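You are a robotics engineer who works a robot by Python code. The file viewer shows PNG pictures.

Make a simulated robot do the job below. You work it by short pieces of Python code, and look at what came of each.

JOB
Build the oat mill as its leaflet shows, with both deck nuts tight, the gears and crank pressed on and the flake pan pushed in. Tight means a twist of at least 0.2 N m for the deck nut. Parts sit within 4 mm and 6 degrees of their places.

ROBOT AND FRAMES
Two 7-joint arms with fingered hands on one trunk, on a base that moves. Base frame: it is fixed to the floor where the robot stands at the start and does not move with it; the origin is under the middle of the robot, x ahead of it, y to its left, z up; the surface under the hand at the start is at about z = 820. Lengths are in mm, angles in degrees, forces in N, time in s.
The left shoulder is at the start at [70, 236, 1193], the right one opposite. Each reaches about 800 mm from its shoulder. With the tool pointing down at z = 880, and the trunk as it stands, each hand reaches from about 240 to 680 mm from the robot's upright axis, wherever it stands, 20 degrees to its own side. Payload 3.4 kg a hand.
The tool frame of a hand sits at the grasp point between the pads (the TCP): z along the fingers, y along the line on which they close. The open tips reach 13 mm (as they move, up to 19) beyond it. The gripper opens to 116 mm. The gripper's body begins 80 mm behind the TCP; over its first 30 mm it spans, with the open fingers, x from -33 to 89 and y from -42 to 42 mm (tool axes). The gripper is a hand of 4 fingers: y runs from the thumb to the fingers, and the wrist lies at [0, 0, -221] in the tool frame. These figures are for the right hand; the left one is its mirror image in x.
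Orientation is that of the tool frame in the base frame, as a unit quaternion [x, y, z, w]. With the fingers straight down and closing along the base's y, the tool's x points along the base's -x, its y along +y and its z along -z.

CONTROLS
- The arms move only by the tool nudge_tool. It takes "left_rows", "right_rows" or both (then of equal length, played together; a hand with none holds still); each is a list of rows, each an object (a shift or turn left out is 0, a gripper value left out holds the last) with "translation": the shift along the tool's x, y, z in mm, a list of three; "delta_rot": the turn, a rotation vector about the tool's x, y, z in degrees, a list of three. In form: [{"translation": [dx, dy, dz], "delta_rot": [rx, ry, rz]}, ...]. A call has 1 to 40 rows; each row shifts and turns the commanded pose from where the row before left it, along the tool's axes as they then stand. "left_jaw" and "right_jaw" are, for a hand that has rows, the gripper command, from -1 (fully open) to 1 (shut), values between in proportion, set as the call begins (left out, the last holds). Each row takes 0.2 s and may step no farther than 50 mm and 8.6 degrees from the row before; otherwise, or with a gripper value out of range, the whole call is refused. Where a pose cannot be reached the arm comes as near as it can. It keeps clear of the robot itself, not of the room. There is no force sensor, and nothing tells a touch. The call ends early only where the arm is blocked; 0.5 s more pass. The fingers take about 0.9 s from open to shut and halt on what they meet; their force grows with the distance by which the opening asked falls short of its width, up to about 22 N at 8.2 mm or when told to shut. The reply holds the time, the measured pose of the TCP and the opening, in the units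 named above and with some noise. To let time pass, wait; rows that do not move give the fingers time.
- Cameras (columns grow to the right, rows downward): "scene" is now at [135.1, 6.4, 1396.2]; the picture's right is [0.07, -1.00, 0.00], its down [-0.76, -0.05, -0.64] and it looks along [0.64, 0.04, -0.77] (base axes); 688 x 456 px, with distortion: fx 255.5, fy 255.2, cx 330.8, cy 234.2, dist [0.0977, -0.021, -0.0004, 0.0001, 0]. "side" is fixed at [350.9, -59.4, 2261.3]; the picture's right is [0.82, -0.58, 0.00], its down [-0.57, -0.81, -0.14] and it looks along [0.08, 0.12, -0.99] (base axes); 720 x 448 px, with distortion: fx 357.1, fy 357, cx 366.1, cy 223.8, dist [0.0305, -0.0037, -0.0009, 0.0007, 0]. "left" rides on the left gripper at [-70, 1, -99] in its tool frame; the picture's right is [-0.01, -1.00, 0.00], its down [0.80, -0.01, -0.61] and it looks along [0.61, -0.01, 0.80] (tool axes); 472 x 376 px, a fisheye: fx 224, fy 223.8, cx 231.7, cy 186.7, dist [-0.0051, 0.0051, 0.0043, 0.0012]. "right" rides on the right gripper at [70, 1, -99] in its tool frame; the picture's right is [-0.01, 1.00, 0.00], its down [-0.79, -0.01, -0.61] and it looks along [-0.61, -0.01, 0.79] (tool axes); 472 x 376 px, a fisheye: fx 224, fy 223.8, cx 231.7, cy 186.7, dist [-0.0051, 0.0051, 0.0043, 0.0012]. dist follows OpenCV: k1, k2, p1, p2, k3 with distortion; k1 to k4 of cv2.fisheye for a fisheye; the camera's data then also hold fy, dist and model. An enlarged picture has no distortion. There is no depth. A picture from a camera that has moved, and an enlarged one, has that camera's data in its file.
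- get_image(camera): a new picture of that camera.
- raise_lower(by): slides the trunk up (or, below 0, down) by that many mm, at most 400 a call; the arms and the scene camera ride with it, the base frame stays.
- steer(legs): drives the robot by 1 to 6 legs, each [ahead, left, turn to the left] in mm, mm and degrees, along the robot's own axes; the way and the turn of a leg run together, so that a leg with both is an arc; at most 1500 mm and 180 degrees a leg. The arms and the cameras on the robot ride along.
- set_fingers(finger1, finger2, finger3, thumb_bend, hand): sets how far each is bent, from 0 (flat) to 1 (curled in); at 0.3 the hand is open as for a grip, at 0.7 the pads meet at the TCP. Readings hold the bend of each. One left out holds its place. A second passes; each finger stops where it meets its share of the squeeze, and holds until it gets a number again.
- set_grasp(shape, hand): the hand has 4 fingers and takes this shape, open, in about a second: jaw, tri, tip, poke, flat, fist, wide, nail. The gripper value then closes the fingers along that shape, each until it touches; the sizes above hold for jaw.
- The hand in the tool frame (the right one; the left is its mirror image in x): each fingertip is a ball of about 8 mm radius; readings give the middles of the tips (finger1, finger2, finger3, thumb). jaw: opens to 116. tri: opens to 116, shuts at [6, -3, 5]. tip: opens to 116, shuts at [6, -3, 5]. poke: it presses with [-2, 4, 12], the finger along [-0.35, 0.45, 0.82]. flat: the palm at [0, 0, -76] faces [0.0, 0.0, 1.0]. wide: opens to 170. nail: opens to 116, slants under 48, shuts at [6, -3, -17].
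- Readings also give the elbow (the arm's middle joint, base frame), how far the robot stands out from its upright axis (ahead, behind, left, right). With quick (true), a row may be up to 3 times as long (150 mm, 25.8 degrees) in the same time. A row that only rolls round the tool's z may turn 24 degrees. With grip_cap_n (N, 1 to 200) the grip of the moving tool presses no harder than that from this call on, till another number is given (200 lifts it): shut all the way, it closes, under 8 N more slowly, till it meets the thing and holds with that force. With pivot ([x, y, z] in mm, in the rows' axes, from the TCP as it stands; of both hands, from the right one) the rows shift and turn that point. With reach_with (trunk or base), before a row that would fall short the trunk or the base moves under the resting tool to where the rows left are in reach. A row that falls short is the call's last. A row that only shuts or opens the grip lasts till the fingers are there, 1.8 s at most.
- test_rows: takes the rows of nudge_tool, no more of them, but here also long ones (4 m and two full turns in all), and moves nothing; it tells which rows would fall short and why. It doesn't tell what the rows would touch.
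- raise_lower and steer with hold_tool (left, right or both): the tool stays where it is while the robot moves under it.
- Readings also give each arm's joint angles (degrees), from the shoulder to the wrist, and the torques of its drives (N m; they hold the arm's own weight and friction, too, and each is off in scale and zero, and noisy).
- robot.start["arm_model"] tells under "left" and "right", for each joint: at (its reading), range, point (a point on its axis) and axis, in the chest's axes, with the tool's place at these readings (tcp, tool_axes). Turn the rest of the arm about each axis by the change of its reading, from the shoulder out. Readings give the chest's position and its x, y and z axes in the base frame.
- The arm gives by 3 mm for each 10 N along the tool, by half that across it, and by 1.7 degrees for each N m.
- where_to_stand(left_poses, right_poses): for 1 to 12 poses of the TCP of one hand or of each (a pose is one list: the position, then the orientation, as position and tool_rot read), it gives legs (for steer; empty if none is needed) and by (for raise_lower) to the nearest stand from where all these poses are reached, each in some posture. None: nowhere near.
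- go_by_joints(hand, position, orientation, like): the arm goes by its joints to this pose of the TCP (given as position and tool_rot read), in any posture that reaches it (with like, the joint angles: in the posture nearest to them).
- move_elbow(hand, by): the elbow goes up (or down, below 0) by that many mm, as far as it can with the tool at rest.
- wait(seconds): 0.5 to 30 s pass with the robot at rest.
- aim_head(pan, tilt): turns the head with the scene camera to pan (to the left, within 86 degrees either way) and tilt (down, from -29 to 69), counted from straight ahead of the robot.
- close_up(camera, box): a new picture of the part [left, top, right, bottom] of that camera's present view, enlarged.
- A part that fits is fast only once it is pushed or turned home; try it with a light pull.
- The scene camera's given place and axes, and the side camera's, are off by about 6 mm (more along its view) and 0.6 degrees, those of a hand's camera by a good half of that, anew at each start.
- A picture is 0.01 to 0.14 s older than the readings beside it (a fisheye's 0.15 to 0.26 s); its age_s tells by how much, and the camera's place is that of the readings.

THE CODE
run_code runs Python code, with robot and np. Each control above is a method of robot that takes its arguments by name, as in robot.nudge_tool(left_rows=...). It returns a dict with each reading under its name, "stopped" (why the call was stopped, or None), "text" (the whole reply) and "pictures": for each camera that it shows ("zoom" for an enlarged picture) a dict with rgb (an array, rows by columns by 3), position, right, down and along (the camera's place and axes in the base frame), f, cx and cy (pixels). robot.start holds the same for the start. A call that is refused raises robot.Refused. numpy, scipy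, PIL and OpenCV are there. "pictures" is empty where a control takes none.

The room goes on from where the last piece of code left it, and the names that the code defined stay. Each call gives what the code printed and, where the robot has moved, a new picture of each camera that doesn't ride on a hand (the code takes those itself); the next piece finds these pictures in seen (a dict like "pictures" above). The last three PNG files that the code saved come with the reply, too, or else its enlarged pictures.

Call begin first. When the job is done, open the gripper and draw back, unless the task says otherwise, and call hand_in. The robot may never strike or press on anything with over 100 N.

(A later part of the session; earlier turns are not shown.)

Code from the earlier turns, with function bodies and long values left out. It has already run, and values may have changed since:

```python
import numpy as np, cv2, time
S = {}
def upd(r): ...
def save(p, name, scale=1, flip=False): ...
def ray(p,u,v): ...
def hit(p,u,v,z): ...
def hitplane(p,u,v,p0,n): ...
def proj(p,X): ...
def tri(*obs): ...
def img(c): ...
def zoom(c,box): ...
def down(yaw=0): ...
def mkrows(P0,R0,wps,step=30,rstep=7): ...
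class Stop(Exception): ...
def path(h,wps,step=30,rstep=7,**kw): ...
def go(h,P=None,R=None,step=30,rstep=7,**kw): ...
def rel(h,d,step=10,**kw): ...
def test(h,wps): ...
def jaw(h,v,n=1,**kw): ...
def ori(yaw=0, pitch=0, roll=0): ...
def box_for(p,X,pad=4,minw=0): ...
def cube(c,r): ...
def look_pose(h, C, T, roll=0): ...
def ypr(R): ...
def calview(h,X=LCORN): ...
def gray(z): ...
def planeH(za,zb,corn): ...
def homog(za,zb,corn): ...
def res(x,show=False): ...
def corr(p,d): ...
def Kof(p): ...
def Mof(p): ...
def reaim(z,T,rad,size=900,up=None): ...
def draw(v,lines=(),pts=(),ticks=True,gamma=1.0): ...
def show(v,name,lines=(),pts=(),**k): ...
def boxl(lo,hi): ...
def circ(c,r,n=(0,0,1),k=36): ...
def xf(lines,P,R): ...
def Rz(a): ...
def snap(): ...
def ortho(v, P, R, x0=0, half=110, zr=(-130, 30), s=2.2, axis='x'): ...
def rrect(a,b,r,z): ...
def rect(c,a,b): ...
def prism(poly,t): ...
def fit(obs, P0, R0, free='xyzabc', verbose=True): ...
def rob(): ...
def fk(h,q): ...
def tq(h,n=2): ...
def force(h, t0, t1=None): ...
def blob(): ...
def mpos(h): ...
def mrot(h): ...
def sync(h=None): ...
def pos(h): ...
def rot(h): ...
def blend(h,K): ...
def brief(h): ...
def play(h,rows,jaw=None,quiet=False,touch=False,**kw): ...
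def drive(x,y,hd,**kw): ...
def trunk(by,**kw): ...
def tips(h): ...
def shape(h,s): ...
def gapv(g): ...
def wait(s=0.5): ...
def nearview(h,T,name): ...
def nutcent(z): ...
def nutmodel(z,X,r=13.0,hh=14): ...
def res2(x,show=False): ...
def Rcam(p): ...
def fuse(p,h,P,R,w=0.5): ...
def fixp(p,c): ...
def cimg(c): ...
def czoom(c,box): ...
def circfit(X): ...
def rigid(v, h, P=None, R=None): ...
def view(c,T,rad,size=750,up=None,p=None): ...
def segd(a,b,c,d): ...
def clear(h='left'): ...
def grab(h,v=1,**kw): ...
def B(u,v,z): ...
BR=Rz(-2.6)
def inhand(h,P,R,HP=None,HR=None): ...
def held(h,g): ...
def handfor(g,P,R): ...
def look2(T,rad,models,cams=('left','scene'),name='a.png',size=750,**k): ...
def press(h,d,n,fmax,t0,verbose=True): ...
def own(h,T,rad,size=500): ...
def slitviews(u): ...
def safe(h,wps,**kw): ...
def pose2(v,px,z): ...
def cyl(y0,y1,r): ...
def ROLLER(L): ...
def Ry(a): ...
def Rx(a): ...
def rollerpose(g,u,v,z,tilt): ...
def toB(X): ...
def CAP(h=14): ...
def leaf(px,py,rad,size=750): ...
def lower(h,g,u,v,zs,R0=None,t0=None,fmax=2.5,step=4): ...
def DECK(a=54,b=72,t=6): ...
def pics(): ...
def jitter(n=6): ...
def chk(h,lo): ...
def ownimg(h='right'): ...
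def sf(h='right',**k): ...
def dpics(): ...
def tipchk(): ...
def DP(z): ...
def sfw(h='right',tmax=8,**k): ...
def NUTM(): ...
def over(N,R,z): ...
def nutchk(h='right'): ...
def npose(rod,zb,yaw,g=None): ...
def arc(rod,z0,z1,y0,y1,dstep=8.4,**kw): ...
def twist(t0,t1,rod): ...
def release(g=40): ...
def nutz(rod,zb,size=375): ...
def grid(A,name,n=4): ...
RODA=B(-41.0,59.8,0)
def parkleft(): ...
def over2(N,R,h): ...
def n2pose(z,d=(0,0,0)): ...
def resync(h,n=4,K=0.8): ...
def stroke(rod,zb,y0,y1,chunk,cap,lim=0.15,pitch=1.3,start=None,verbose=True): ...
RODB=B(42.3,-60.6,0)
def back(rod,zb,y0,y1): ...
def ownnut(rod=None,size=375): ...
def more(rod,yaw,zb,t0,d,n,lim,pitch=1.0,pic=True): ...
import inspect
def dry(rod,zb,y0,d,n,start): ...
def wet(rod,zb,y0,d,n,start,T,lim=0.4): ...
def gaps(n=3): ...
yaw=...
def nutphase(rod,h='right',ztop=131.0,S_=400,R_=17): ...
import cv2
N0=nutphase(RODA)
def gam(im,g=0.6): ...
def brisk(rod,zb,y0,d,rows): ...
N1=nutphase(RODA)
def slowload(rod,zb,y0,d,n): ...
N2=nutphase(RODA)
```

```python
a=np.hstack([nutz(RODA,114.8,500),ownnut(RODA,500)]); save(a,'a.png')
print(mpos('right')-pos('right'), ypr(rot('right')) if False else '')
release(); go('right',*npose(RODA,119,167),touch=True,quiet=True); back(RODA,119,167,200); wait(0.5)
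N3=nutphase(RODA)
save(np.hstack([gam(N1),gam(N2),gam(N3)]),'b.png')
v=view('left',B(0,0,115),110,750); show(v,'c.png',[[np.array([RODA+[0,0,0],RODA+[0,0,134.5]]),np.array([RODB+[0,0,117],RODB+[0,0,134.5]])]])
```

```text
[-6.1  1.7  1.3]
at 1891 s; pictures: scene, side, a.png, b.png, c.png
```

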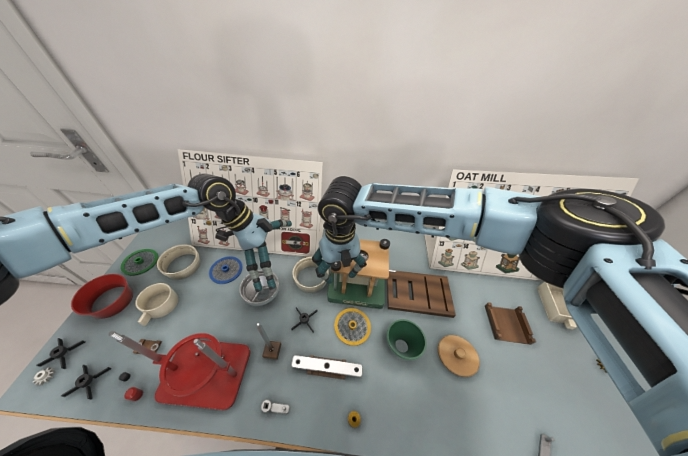

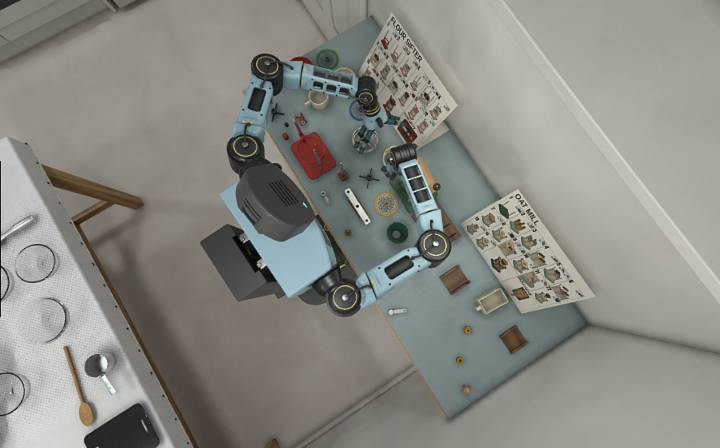

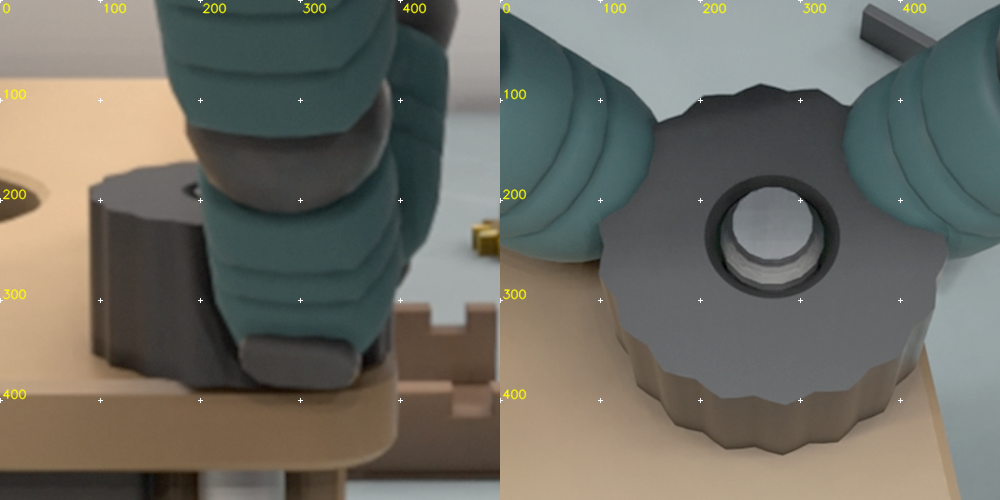

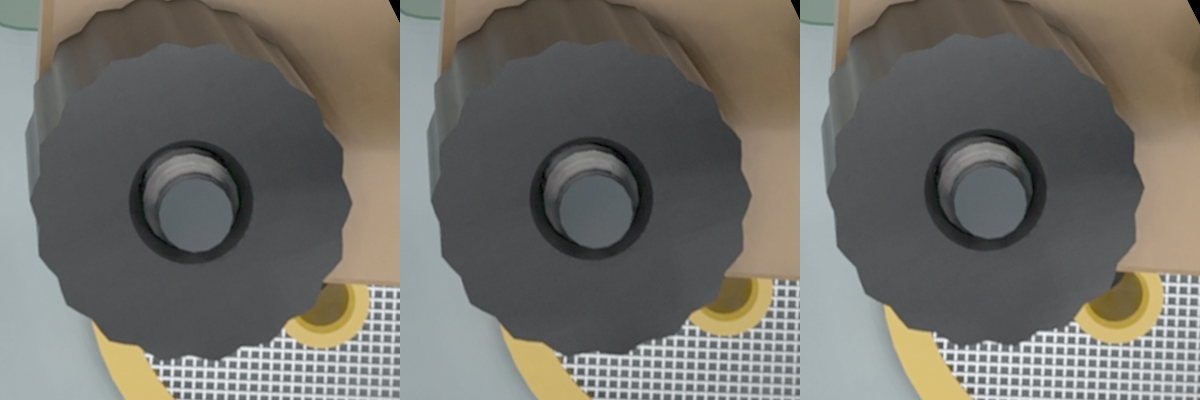

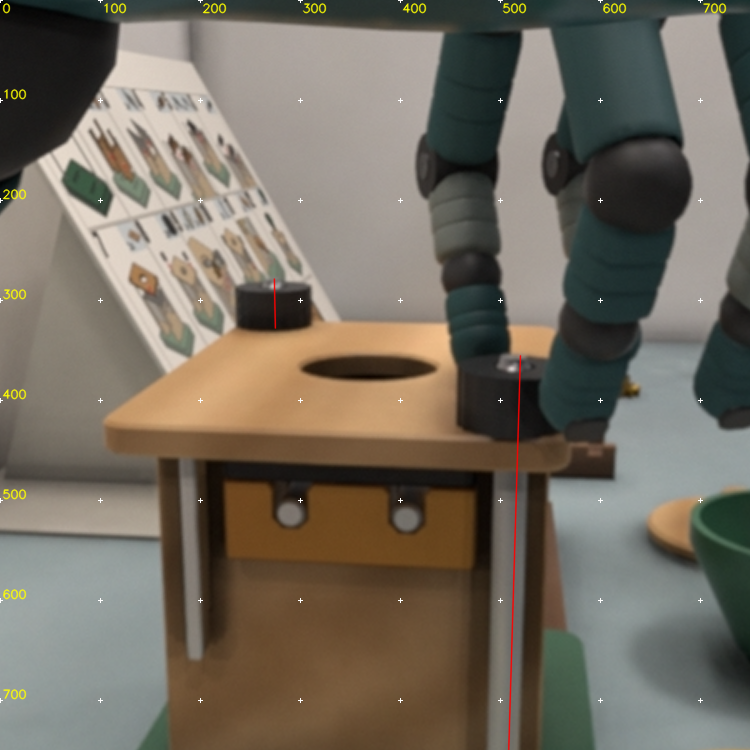

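```python
go('right',*npose(RODA,167,200),step=12,touch=True,quiet=True)
back(RODA,167,200,60)
safe('right',[npose(RODB,167,60)],quiet=True); resync('right')
go('right',*npose(RODB,135,60),step=12,quiet=True,touch=True)
wait(0.5); M0=nutphase(RODB); save(gam(M0),'a.png')
```

```text
at 1901 s; pictures: scene, side, a.png
```

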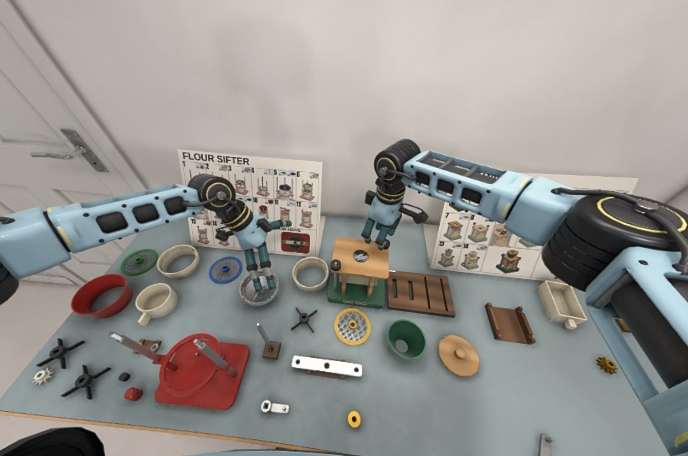

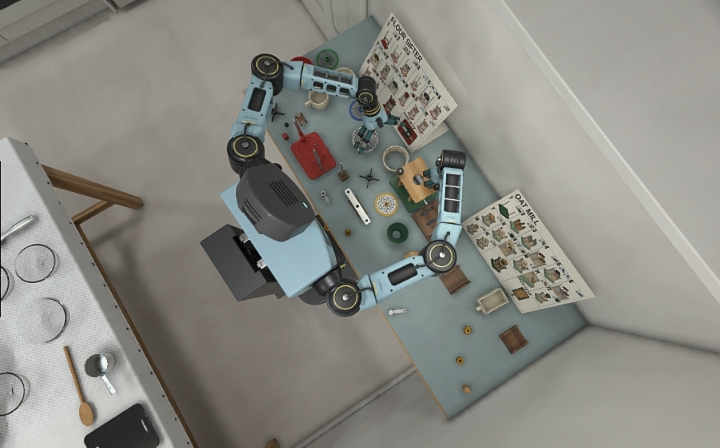

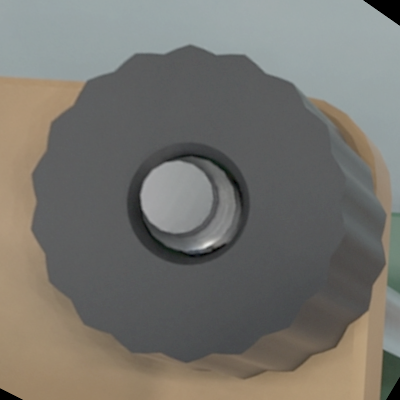

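```python
RODB=RODB+[-0.2,0.5,0]
go('right',*npose(RODB,119,60),step=10,quiet=True,touch=True); wait(0.5); M0=nutphase(RODB)
try: slowload(RODB,115.3,60,4,6)
except Stop as e: print(e); release()
M1=nutphase(RODB); save(np.hstack([gam(M0),gam(M1)]),'a.png')
```

```text
60 [-4.5 -3.5  0.5] 0.08 0.04 36.0
56 [-5.3 -5.5  0.1] 0.14 0.12 34.9
nut lost [[ 19.3  13.1   2.7]
 [-19.7   5.9   4.7]
 [-19.8  -0.8   2.1]
 [ 18.  -14.5   1.9]]
at 1920 s; pictures: scene, side, a.png
```

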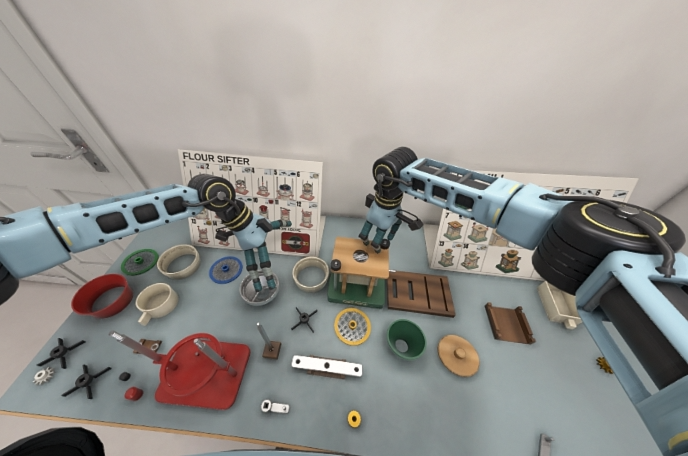

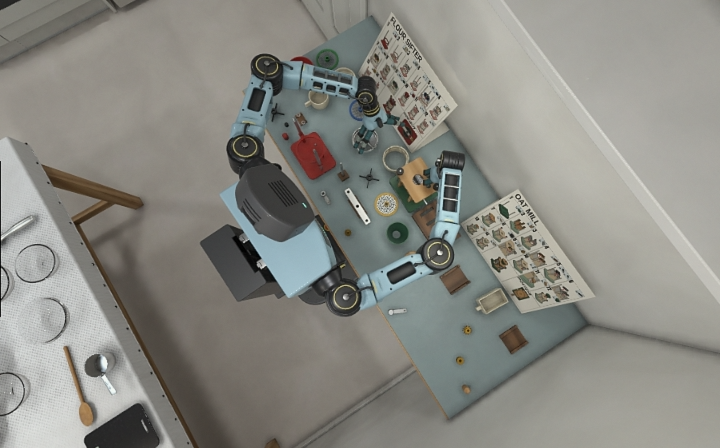

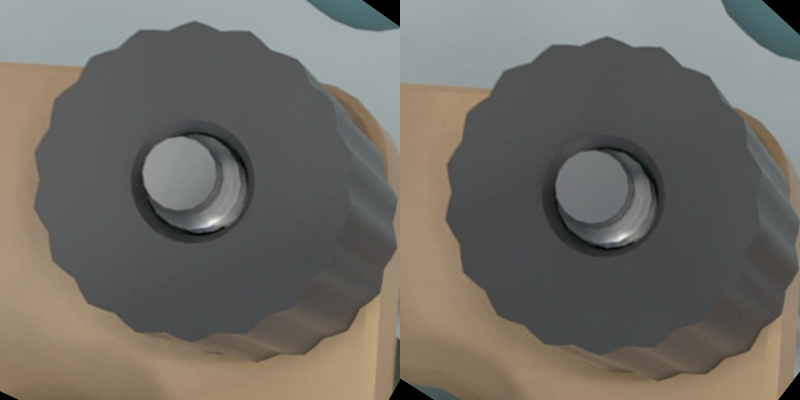

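```python
print(yaw if False else '', pos('right'))
go('right',*npose(RODB,119,52),step=10,quiet=True,touch=True)
back(RODB,119,52,66); arc(RODB,119,119,66,60); resync('right'); go('right',*npose(RODB,116.6,60),quiet=True,touch=True); wait(0.5)
M0=nutphase(RODB); a=ownnut(RODB,400)
jaw('right',gapv(29),n=2,touch=True,quiet=True); wait(0.5); b=ownnut(RODB,400); print(S['right_fingertips'])
save(np.hstack([gam(M0),a,b]),'a.png')
```

```text
[763.3  63.  980.6]
[[19.4, 23.2, 5.1], [-19.4, 21.4, 4.8], [-18.7, -22.0, 5.4], [17.9, -22.9, 5.3]]
at 1928 s; pictures: scene, side, a.png
```

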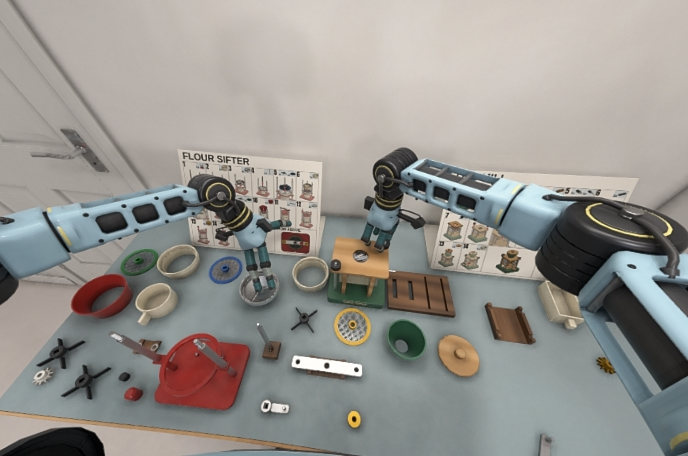

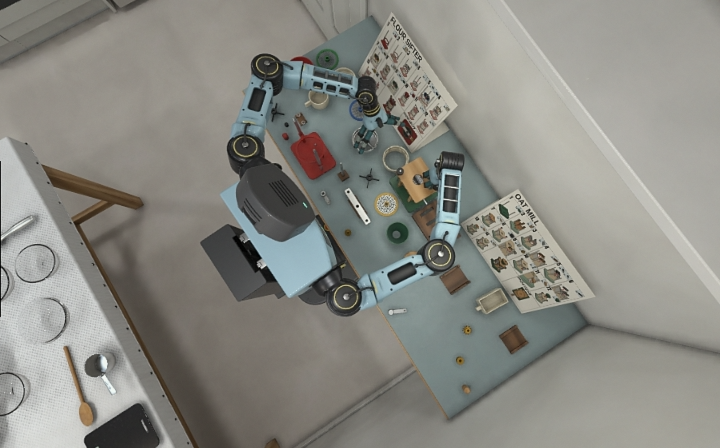

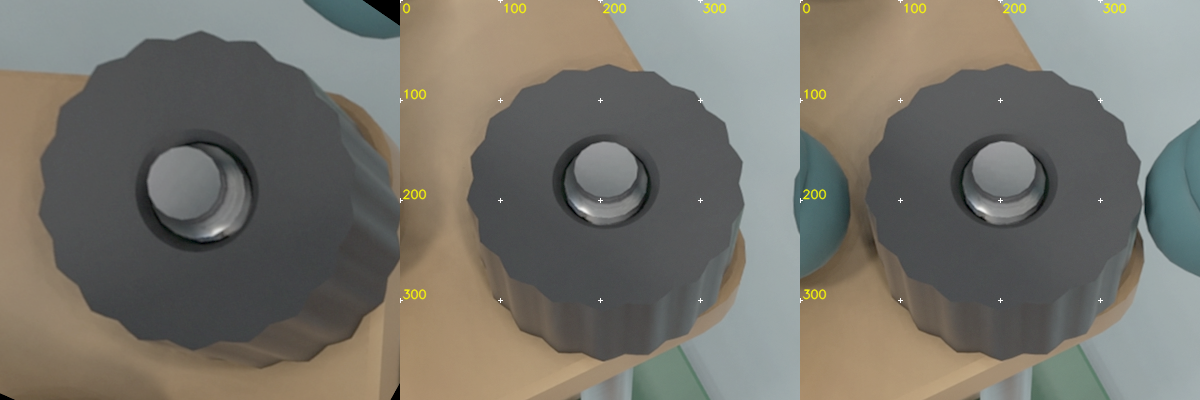

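```python
RODB=RODB+rot('right').apply([1.0,0.6,0]); RODB[2]=850
go('right',*npose(RODB,116.4,60),quiet=True,touch=True); t0=tq('right',4)
jaw('right',1,touch=True,quiet=True,grip_cap_n=200); wait(1.0); y=60
r=twist(t0,tq('right',2),RODB); print(y,r[0],r[1],float(r[2]),nutchk())
try:
    for k in range(3):
        arc(RODB,116.4,116.4,y,y-7); y-=7; r=twist(t0,tq('right',2),RODB); print(y,r[0],r[1],float(r[2]),nutchk())
        if r[2]>0.28 or np.linalg.norm(r[0][:2])>7: break
except Stop as e: print(e)
release(); go('right',*npose(RODB,119,y),touch=True,quiet=True); back(RODB,119,y,60); wait(0.5)
M1=nutphase(RODB); save(np.hstack([gam(M0),gam(M1)]),'a.png')
```

```text
60 [1.4 2.9 2.6] 0.03 0.03 31.8
53 [2.8 4.1 2.3] 0.2 0.2 31.2
46 [1.9 0.7 3. ] 0.16 0.18 32.1
39 [ 0.3 -0.4  3.4] 0.26 0.27 32.2
at 1943 s; pictures: scene, side, a.png
```

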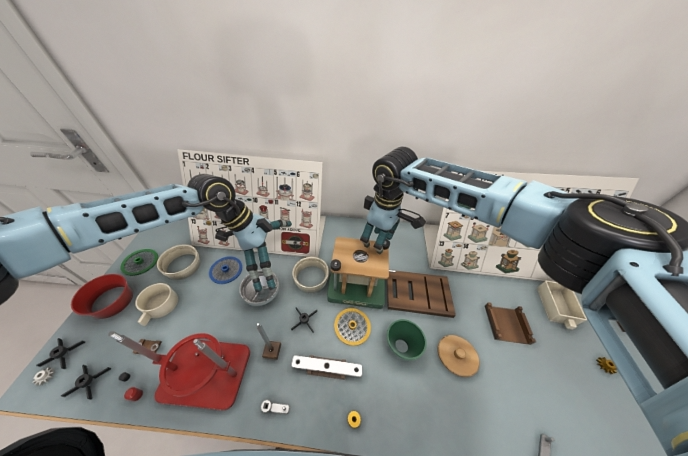

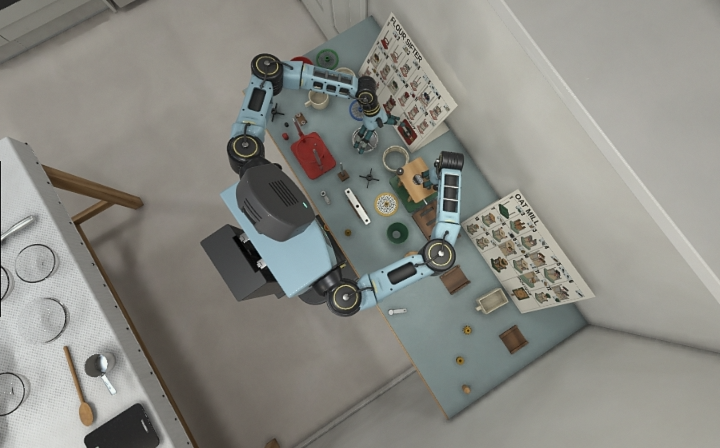

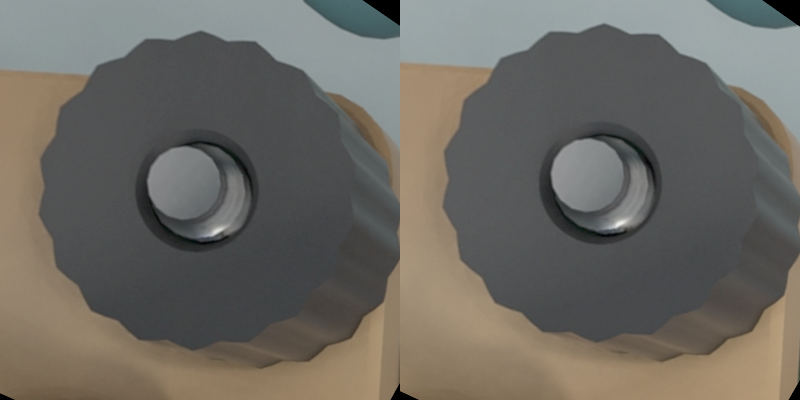

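```python
go('right',*npose(RODB,167,60),step=12,touch=True,quiet=True)
safe('right',[npose(RODA,167,60)],quiet=True); back(RODA,167,60,156); arc(RODA,167,167,156,150); resync('right')
go('right',*npose(RODA,135,150),step=12,quiet=True,touch=True); wait(0.5); a=nutphase(RODA)
go('right',*npose(RODA,116.4,150),step=10,quiet=True,touch=True); wait(0.5); N0=nutphase(RODA)
jaw('right',gapv(32),n=2,touch=True,quiet=True); wait(0.5); b=ownnut(RODA,400); print(S['right_fingertips'])
save(np.hstack([gam(a),gam(N0),b]),'a.png')
```

```text
[[19.1, 23.9, 3.5], [-18.6, 23.4, 3.7], [-19.5, -23.3, 3.4], [18.2, -24.6, 3.2]]
at 1957 s; pictures: scene, side, a.png
```

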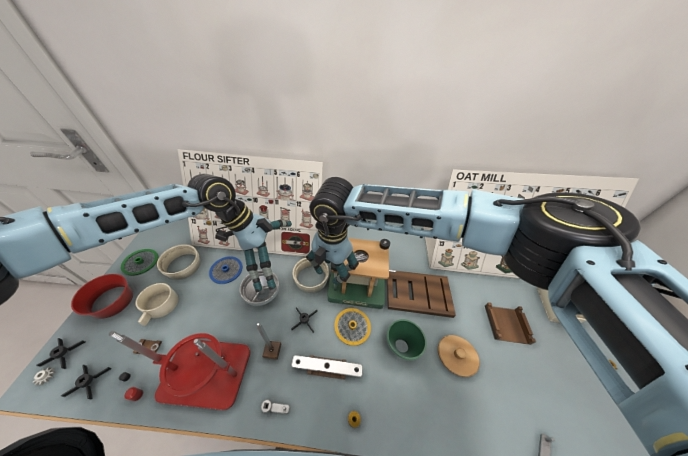

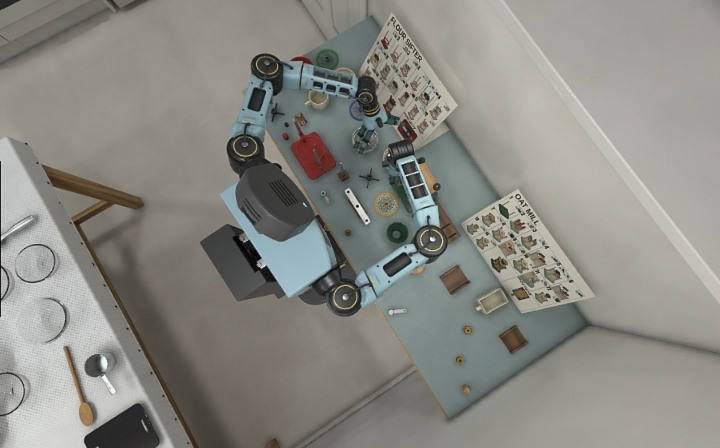

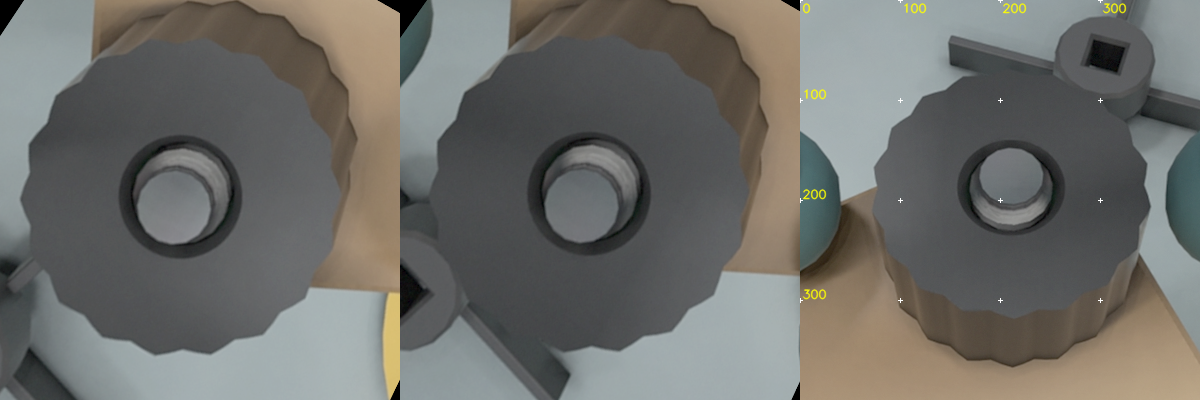

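```python
RODA=RODA+rot('right').apply([1.0,0.8,0]); RODA[2]=850
go('right',*npose(RODA,116.4,150),quiet=True,touch=True); t0=tq('right',4)
jaw('right',1,touch=True,quiet=True,grip_cap_n=200); wait(1.0); y=150
r=twist(t0,tq('right',2),RODA); print(y,r[0],r[1],float(r[2]),nutchk()); A=[ownnut(RODA,300)]
try:
    for k in range(4):
        arc(RODA,116.4,116.4,y,y-8); y-=8; r=twist(t0,tq('right',2),RODA); print(y,r[0],r[1],float(r[2]),nutchk()); A.append(ownnut(RODA,300))
        if r[2]>0.3 or np.linalg.norm(r[0][:2])>7: break
except Stop as e: print(e)
release(); go('right',*npose(RODA,119,y),touch=True,quiet=True); back(RODA,119,y,150); wait(0.5)
N1=nutphase(RODA); save(np.hstack([gam(N0),gam(N1)]),'a.png'); save(np.hstack(A),'b.png')
```

```text
150 [1.7 0.6 1.4] -0.02 0.01 36.1
142 [-1.5  1.8  0.7] 0.02 0.03 35.3
134 [-1.9  2.8  2.9] 0.2 0.21 36.3
126 [-1.1  1.8  0.8] 0.33 0.33 36.3
at 1972 s; pictures: scene, side, a.png, b.png
```

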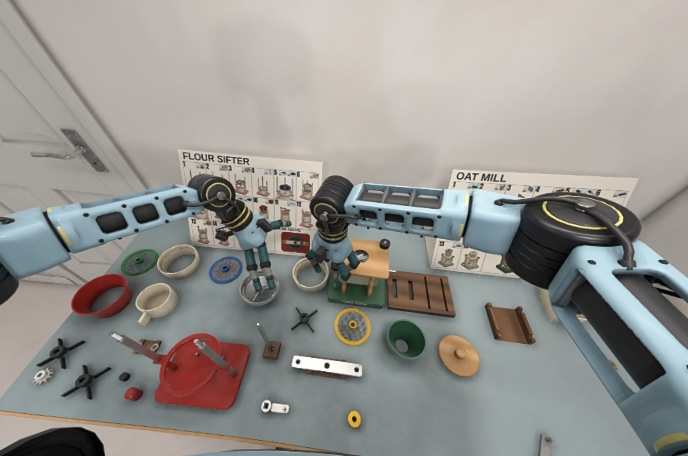

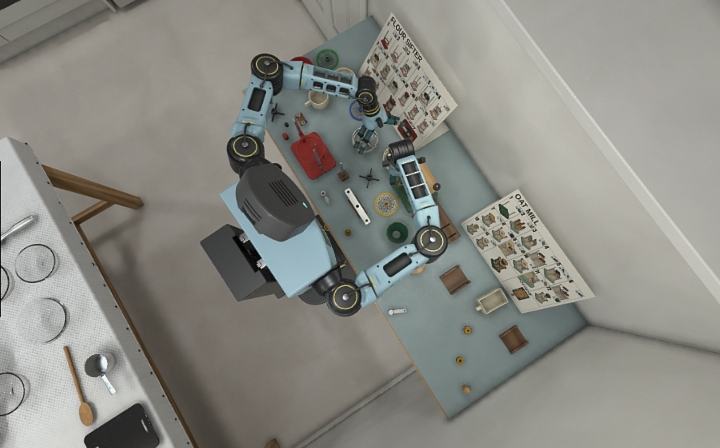

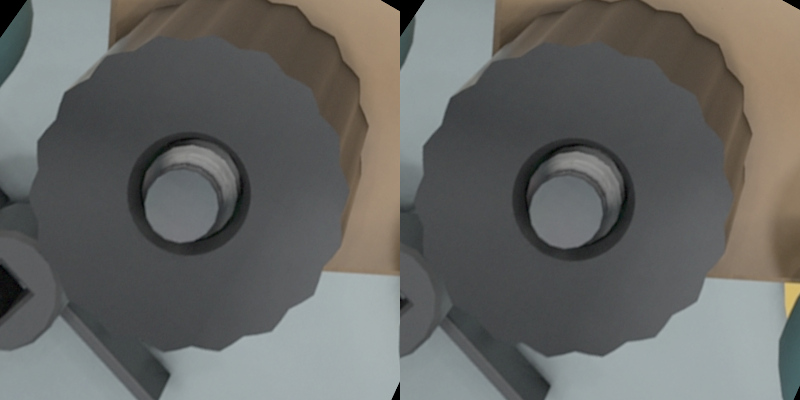

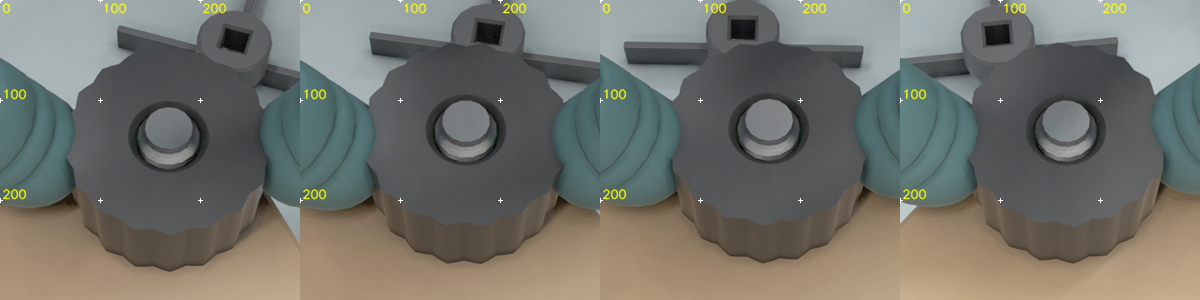

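```python
go('right',*npose(RODA,190,150),step=12,touch=True,quiet=True)
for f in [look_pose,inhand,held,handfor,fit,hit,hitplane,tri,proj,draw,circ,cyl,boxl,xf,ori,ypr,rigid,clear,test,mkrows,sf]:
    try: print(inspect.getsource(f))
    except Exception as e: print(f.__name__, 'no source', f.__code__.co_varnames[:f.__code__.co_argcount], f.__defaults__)
print(S['right_joint angles'],S['left_joint angles'],rob())
print([(j['range']) for j in robot.start['arm_model']['right']['joints']] if 'joints' in robot.start['arm_model']['right'] else robot.start['arm_model']['right'])
```

```text
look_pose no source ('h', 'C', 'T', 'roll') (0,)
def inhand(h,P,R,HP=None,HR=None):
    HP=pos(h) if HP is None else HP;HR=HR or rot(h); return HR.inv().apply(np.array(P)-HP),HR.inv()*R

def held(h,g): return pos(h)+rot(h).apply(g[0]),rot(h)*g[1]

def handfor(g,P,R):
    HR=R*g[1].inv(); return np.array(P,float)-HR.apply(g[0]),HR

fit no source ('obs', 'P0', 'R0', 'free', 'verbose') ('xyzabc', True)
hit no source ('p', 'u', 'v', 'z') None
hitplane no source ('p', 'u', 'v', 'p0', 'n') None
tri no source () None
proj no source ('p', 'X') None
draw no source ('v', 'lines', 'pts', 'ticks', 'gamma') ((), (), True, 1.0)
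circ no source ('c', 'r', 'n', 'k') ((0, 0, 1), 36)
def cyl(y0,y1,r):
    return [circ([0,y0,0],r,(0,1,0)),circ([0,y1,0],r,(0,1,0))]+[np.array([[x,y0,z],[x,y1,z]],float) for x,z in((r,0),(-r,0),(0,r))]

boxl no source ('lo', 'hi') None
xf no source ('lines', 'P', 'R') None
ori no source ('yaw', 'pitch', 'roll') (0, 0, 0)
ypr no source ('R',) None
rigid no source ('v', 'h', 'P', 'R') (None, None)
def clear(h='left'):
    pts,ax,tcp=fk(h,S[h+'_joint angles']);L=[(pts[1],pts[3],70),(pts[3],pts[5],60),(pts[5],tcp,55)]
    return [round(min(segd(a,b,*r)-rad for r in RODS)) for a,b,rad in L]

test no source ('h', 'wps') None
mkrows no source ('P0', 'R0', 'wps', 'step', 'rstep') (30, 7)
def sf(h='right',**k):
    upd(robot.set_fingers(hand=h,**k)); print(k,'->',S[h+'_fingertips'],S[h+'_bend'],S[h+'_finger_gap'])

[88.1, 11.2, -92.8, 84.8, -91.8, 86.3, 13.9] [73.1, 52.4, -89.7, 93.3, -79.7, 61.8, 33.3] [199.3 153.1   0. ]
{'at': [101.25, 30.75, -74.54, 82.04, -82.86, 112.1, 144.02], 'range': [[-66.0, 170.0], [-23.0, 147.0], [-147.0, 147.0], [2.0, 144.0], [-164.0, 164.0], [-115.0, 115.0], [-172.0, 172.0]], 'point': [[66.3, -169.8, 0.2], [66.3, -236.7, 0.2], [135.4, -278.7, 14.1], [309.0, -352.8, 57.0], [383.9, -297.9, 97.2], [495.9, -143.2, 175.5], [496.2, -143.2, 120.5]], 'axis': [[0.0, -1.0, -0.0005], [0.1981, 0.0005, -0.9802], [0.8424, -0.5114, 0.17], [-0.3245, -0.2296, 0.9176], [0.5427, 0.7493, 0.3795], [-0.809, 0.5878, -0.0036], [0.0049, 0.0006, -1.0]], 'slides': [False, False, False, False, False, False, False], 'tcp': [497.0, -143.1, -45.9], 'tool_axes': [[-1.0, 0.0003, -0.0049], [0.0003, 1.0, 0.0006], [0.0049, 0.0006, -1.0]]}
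at 1974 s; pictures: scene, side
```

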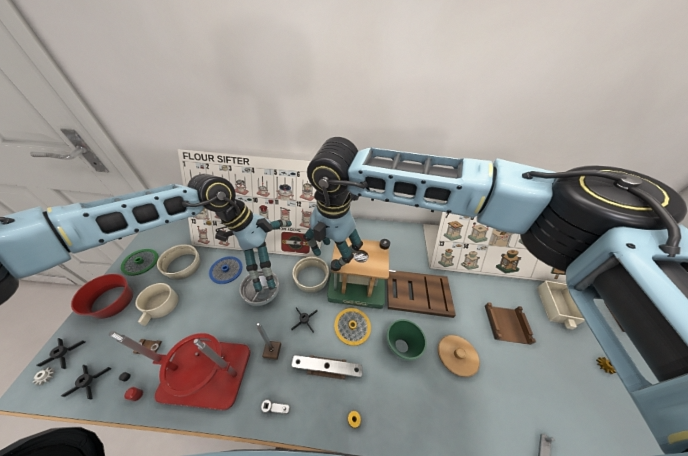

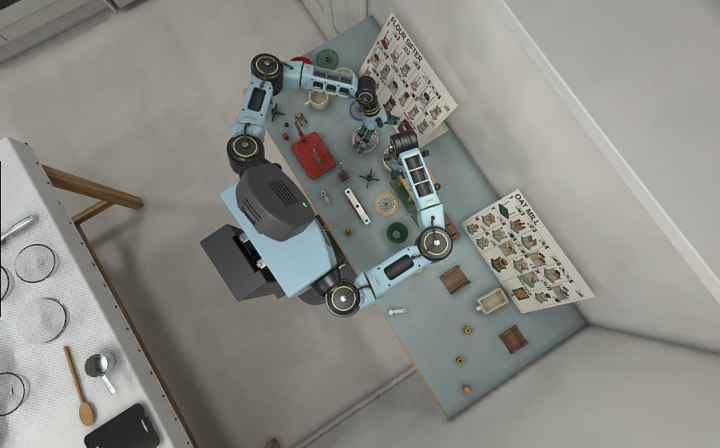

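```python
from scipy.spatial.transform import Rotation as Rot
RH=BR*Rx(90)*ori(270)
print(RH.as_matrix().round(2))
def tr(h,wps):
    rows=mkrows(pos(h),rot(h),wps,step=120,rstep=25)
    return robot.test_rows(**{h+'_rows':rows})['text'].split('\n')[0]
w=[([680,-20,1080],ori(210)),([690,-60,1060],Rx(35)*ori(260)),(B(0,-170,110),RH),(B(0,-60,69),RH)]
print(tr('right',w))
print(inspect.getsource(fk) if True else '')
```

```text
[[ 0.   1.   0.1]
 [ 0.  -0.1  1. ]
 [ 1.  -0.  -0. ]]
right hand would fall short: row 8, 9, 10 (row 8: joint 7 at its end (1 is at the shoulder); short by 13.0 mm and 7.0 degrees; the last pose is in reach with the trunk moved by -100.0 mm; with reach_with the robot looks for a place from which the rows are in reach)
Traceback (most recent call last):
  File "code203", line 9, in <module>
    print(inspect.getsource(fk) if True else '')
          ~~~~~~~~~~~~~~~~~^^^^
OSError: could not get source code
at 1974 s; pictures: scene, side
```

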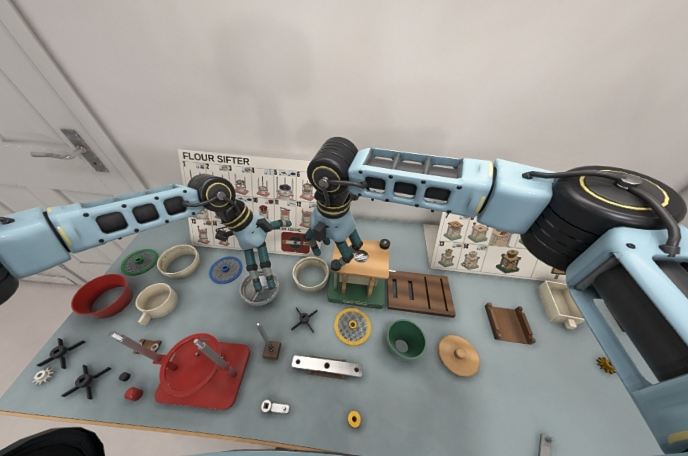

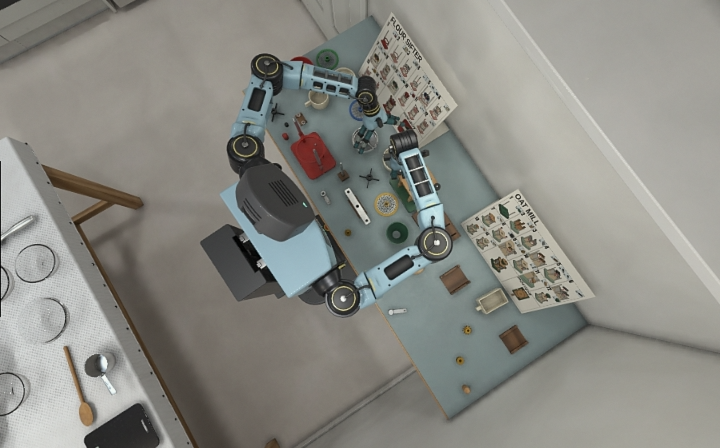

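```python
RH=lambda yw,al=0: BR*Rx(90-al)*ori(yw)
w=[([680,-20,1080],ori(210)),([690,-70,1060],Rx(35)*ori(230)),(B(0,-150,120),RH(235,15))]
print(tr('right',w))
safe('right',w,quiet=True); jaw('right',-1,n=3,quiet=True)
print(S['right_joint angles'],S['right_elbow'] if 'right_elbow' in S else [k for k in S if 'elbow' in k])
v=view('right',B(0,-55,88),70,900); show(v,'a.png',[])
```

```text
every row is in reach
[47.7, 47.2, -72.4, 55.5, -24.3, 74.1, -170.1] [423.8, -263.0, 1176.8]
at 1981 s; pictures: scene, side, a.png
```

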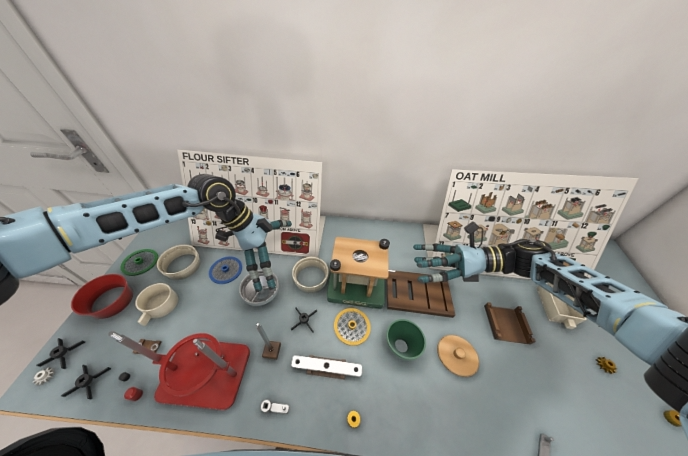

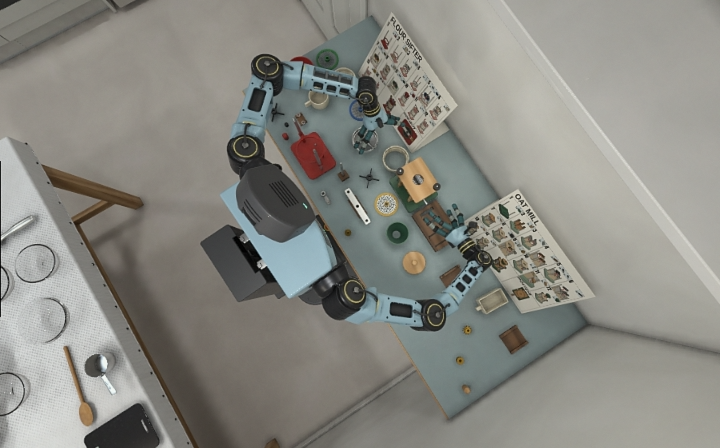

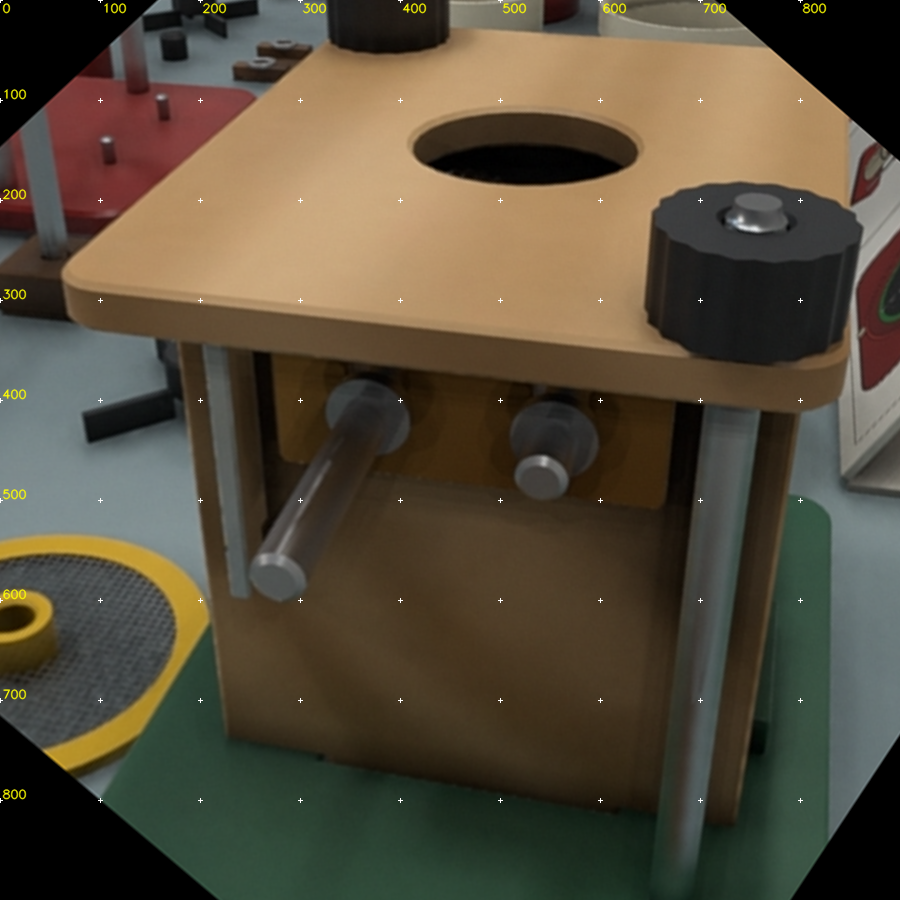

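```python
V1=v
w=[(B(-40,-150,90),Rz(-20)*RH(215,0))]
print(tr('right',w)); safe('right',w,quiet=True); wait(0.5); print(S['right_joint angles'])
V2=view('right',B(0,-55,88),70,900); show(V2,'a.png',[])
w=[(B(-85,-100,110),Rz(-55)*RH(215,20))]
print(tr('right',w)); safe('right',w,quiet=True); wait(0.5); print(S['right_joint angles'])
V3=view('right',B(0,-55,88),70,900); show(V3,'b.png',[])
vs=view('scene',[850,-330,950],230,1000); show(vs,'c.png',[])
```

```text
every row is in reach
[20.9, 52.2, -58.5, 69.3, -2.9, 61.0, -170.0]
every row is in reach
[-23.5, 48.7, -24.2, 123.8, -15.6, -12.0, -168.9]
at 1985 s; pictures: scene, side, a.png, b.png, c.png
```

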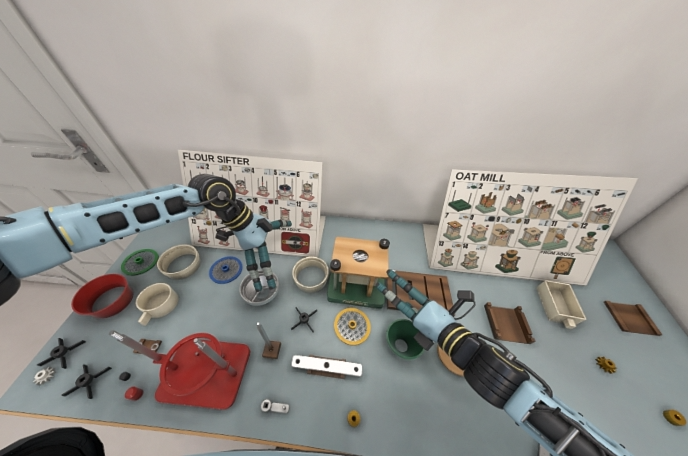

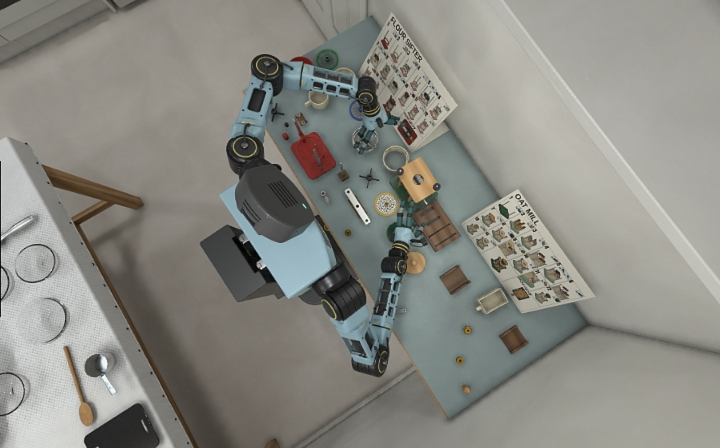

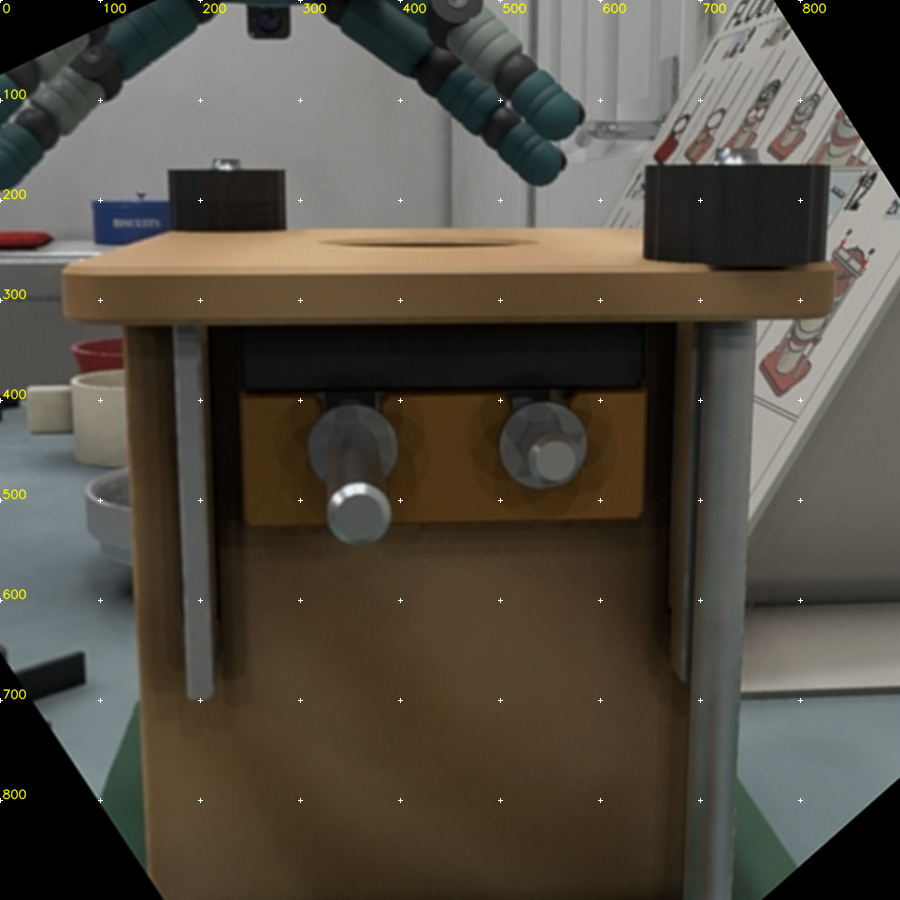

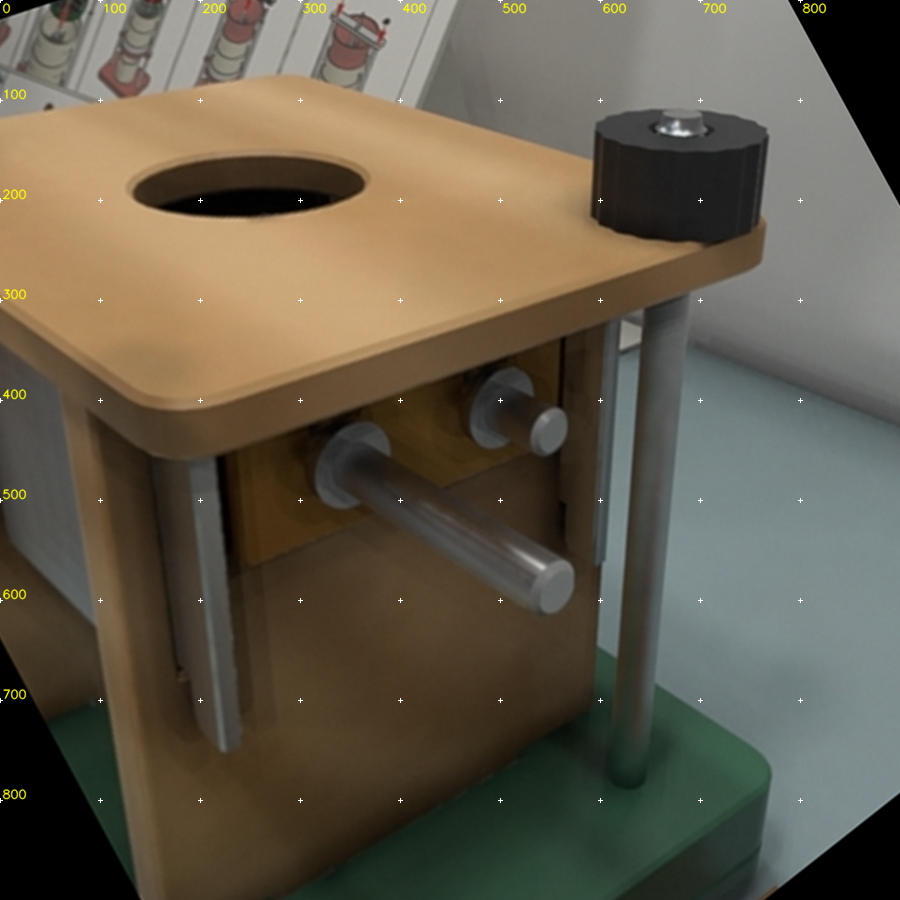

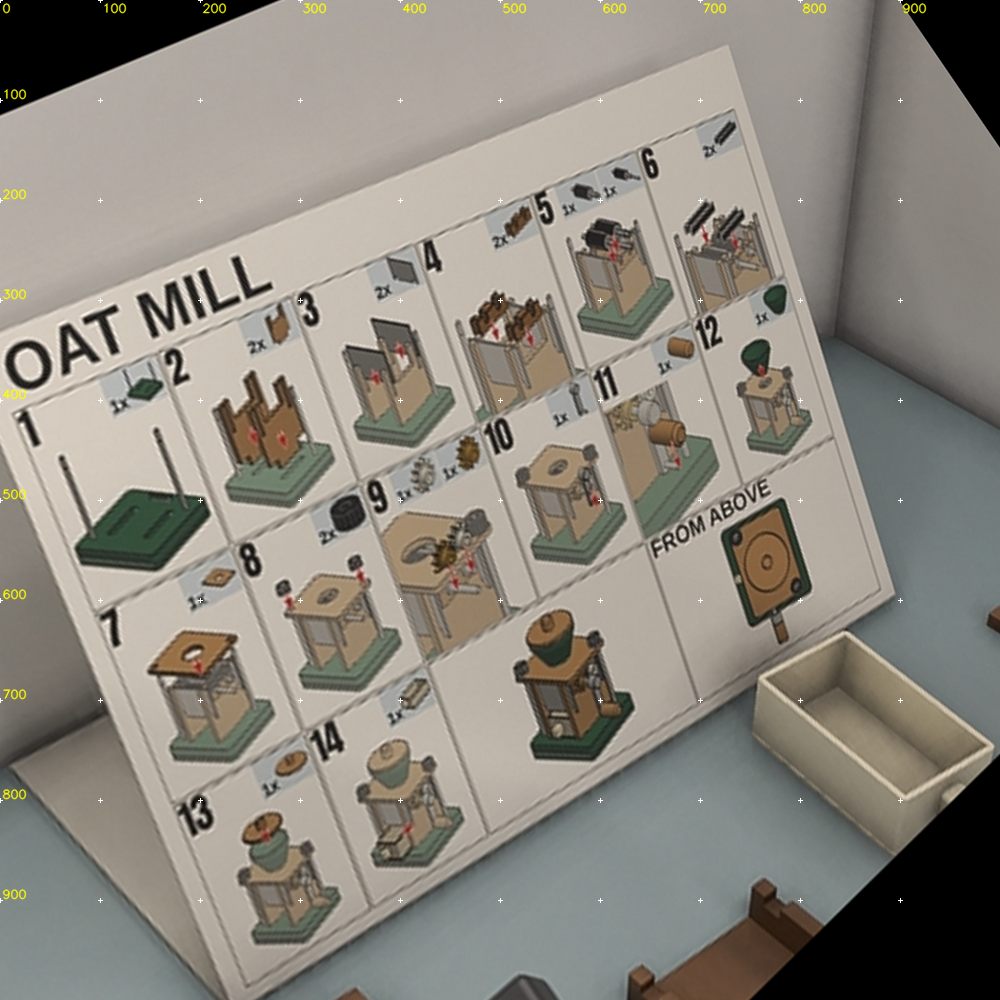

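```python
print(S['right_elbow'])
for nm,a,b,c in [('longtip',(278,578),(358,513),(553,587)),('shorttip',(541,477),(551,460),(549,431)),('longcol',(366,418),(353,447),(350,466)),('shortcol',(553,441),(543,444),(502,408)),('rodB',(758,205),(738,149),(682,116))]:
    X=tri((V1,*a),(V2,*b),(V3,*c)); X=X[0] if isinstance(X,tuple) else X; print(nm,X,toB(X))
w=[(B(-40,-150,110),Rz(-20)*RH(215,10)),(B(0,-170,150),RH(215,30)),([680,-80,1060],ori(180))]
print(tr('right',w)); safe('right',w,quiet=True); print(S['right_joint angles'],S['right_elbow'])
```

```text
[217.6, -278.4, 1119.4]
longtip [692.9  18.1 938.2] [-15.2 -92.7  88.2]
shorttip [724.8  48.7 938.1] [ 15.3 -60.7  88.1]
longcol [695.1  61.7 937.9] [-15.  -49.   87.9]
shortcol [725.5  59.6 938.1] [ 15.5 -49.8  88.1]
rodB [751.5  47.3 984.1] [ 42.  -60.8 134.1]
every row is in reach
[71.0, 52.8, -70.9, 101.9, -100.6, 95.8, -43.1] [448.1, -281.4, 1253.5]
at 1991 s; pictures: scene, side
```

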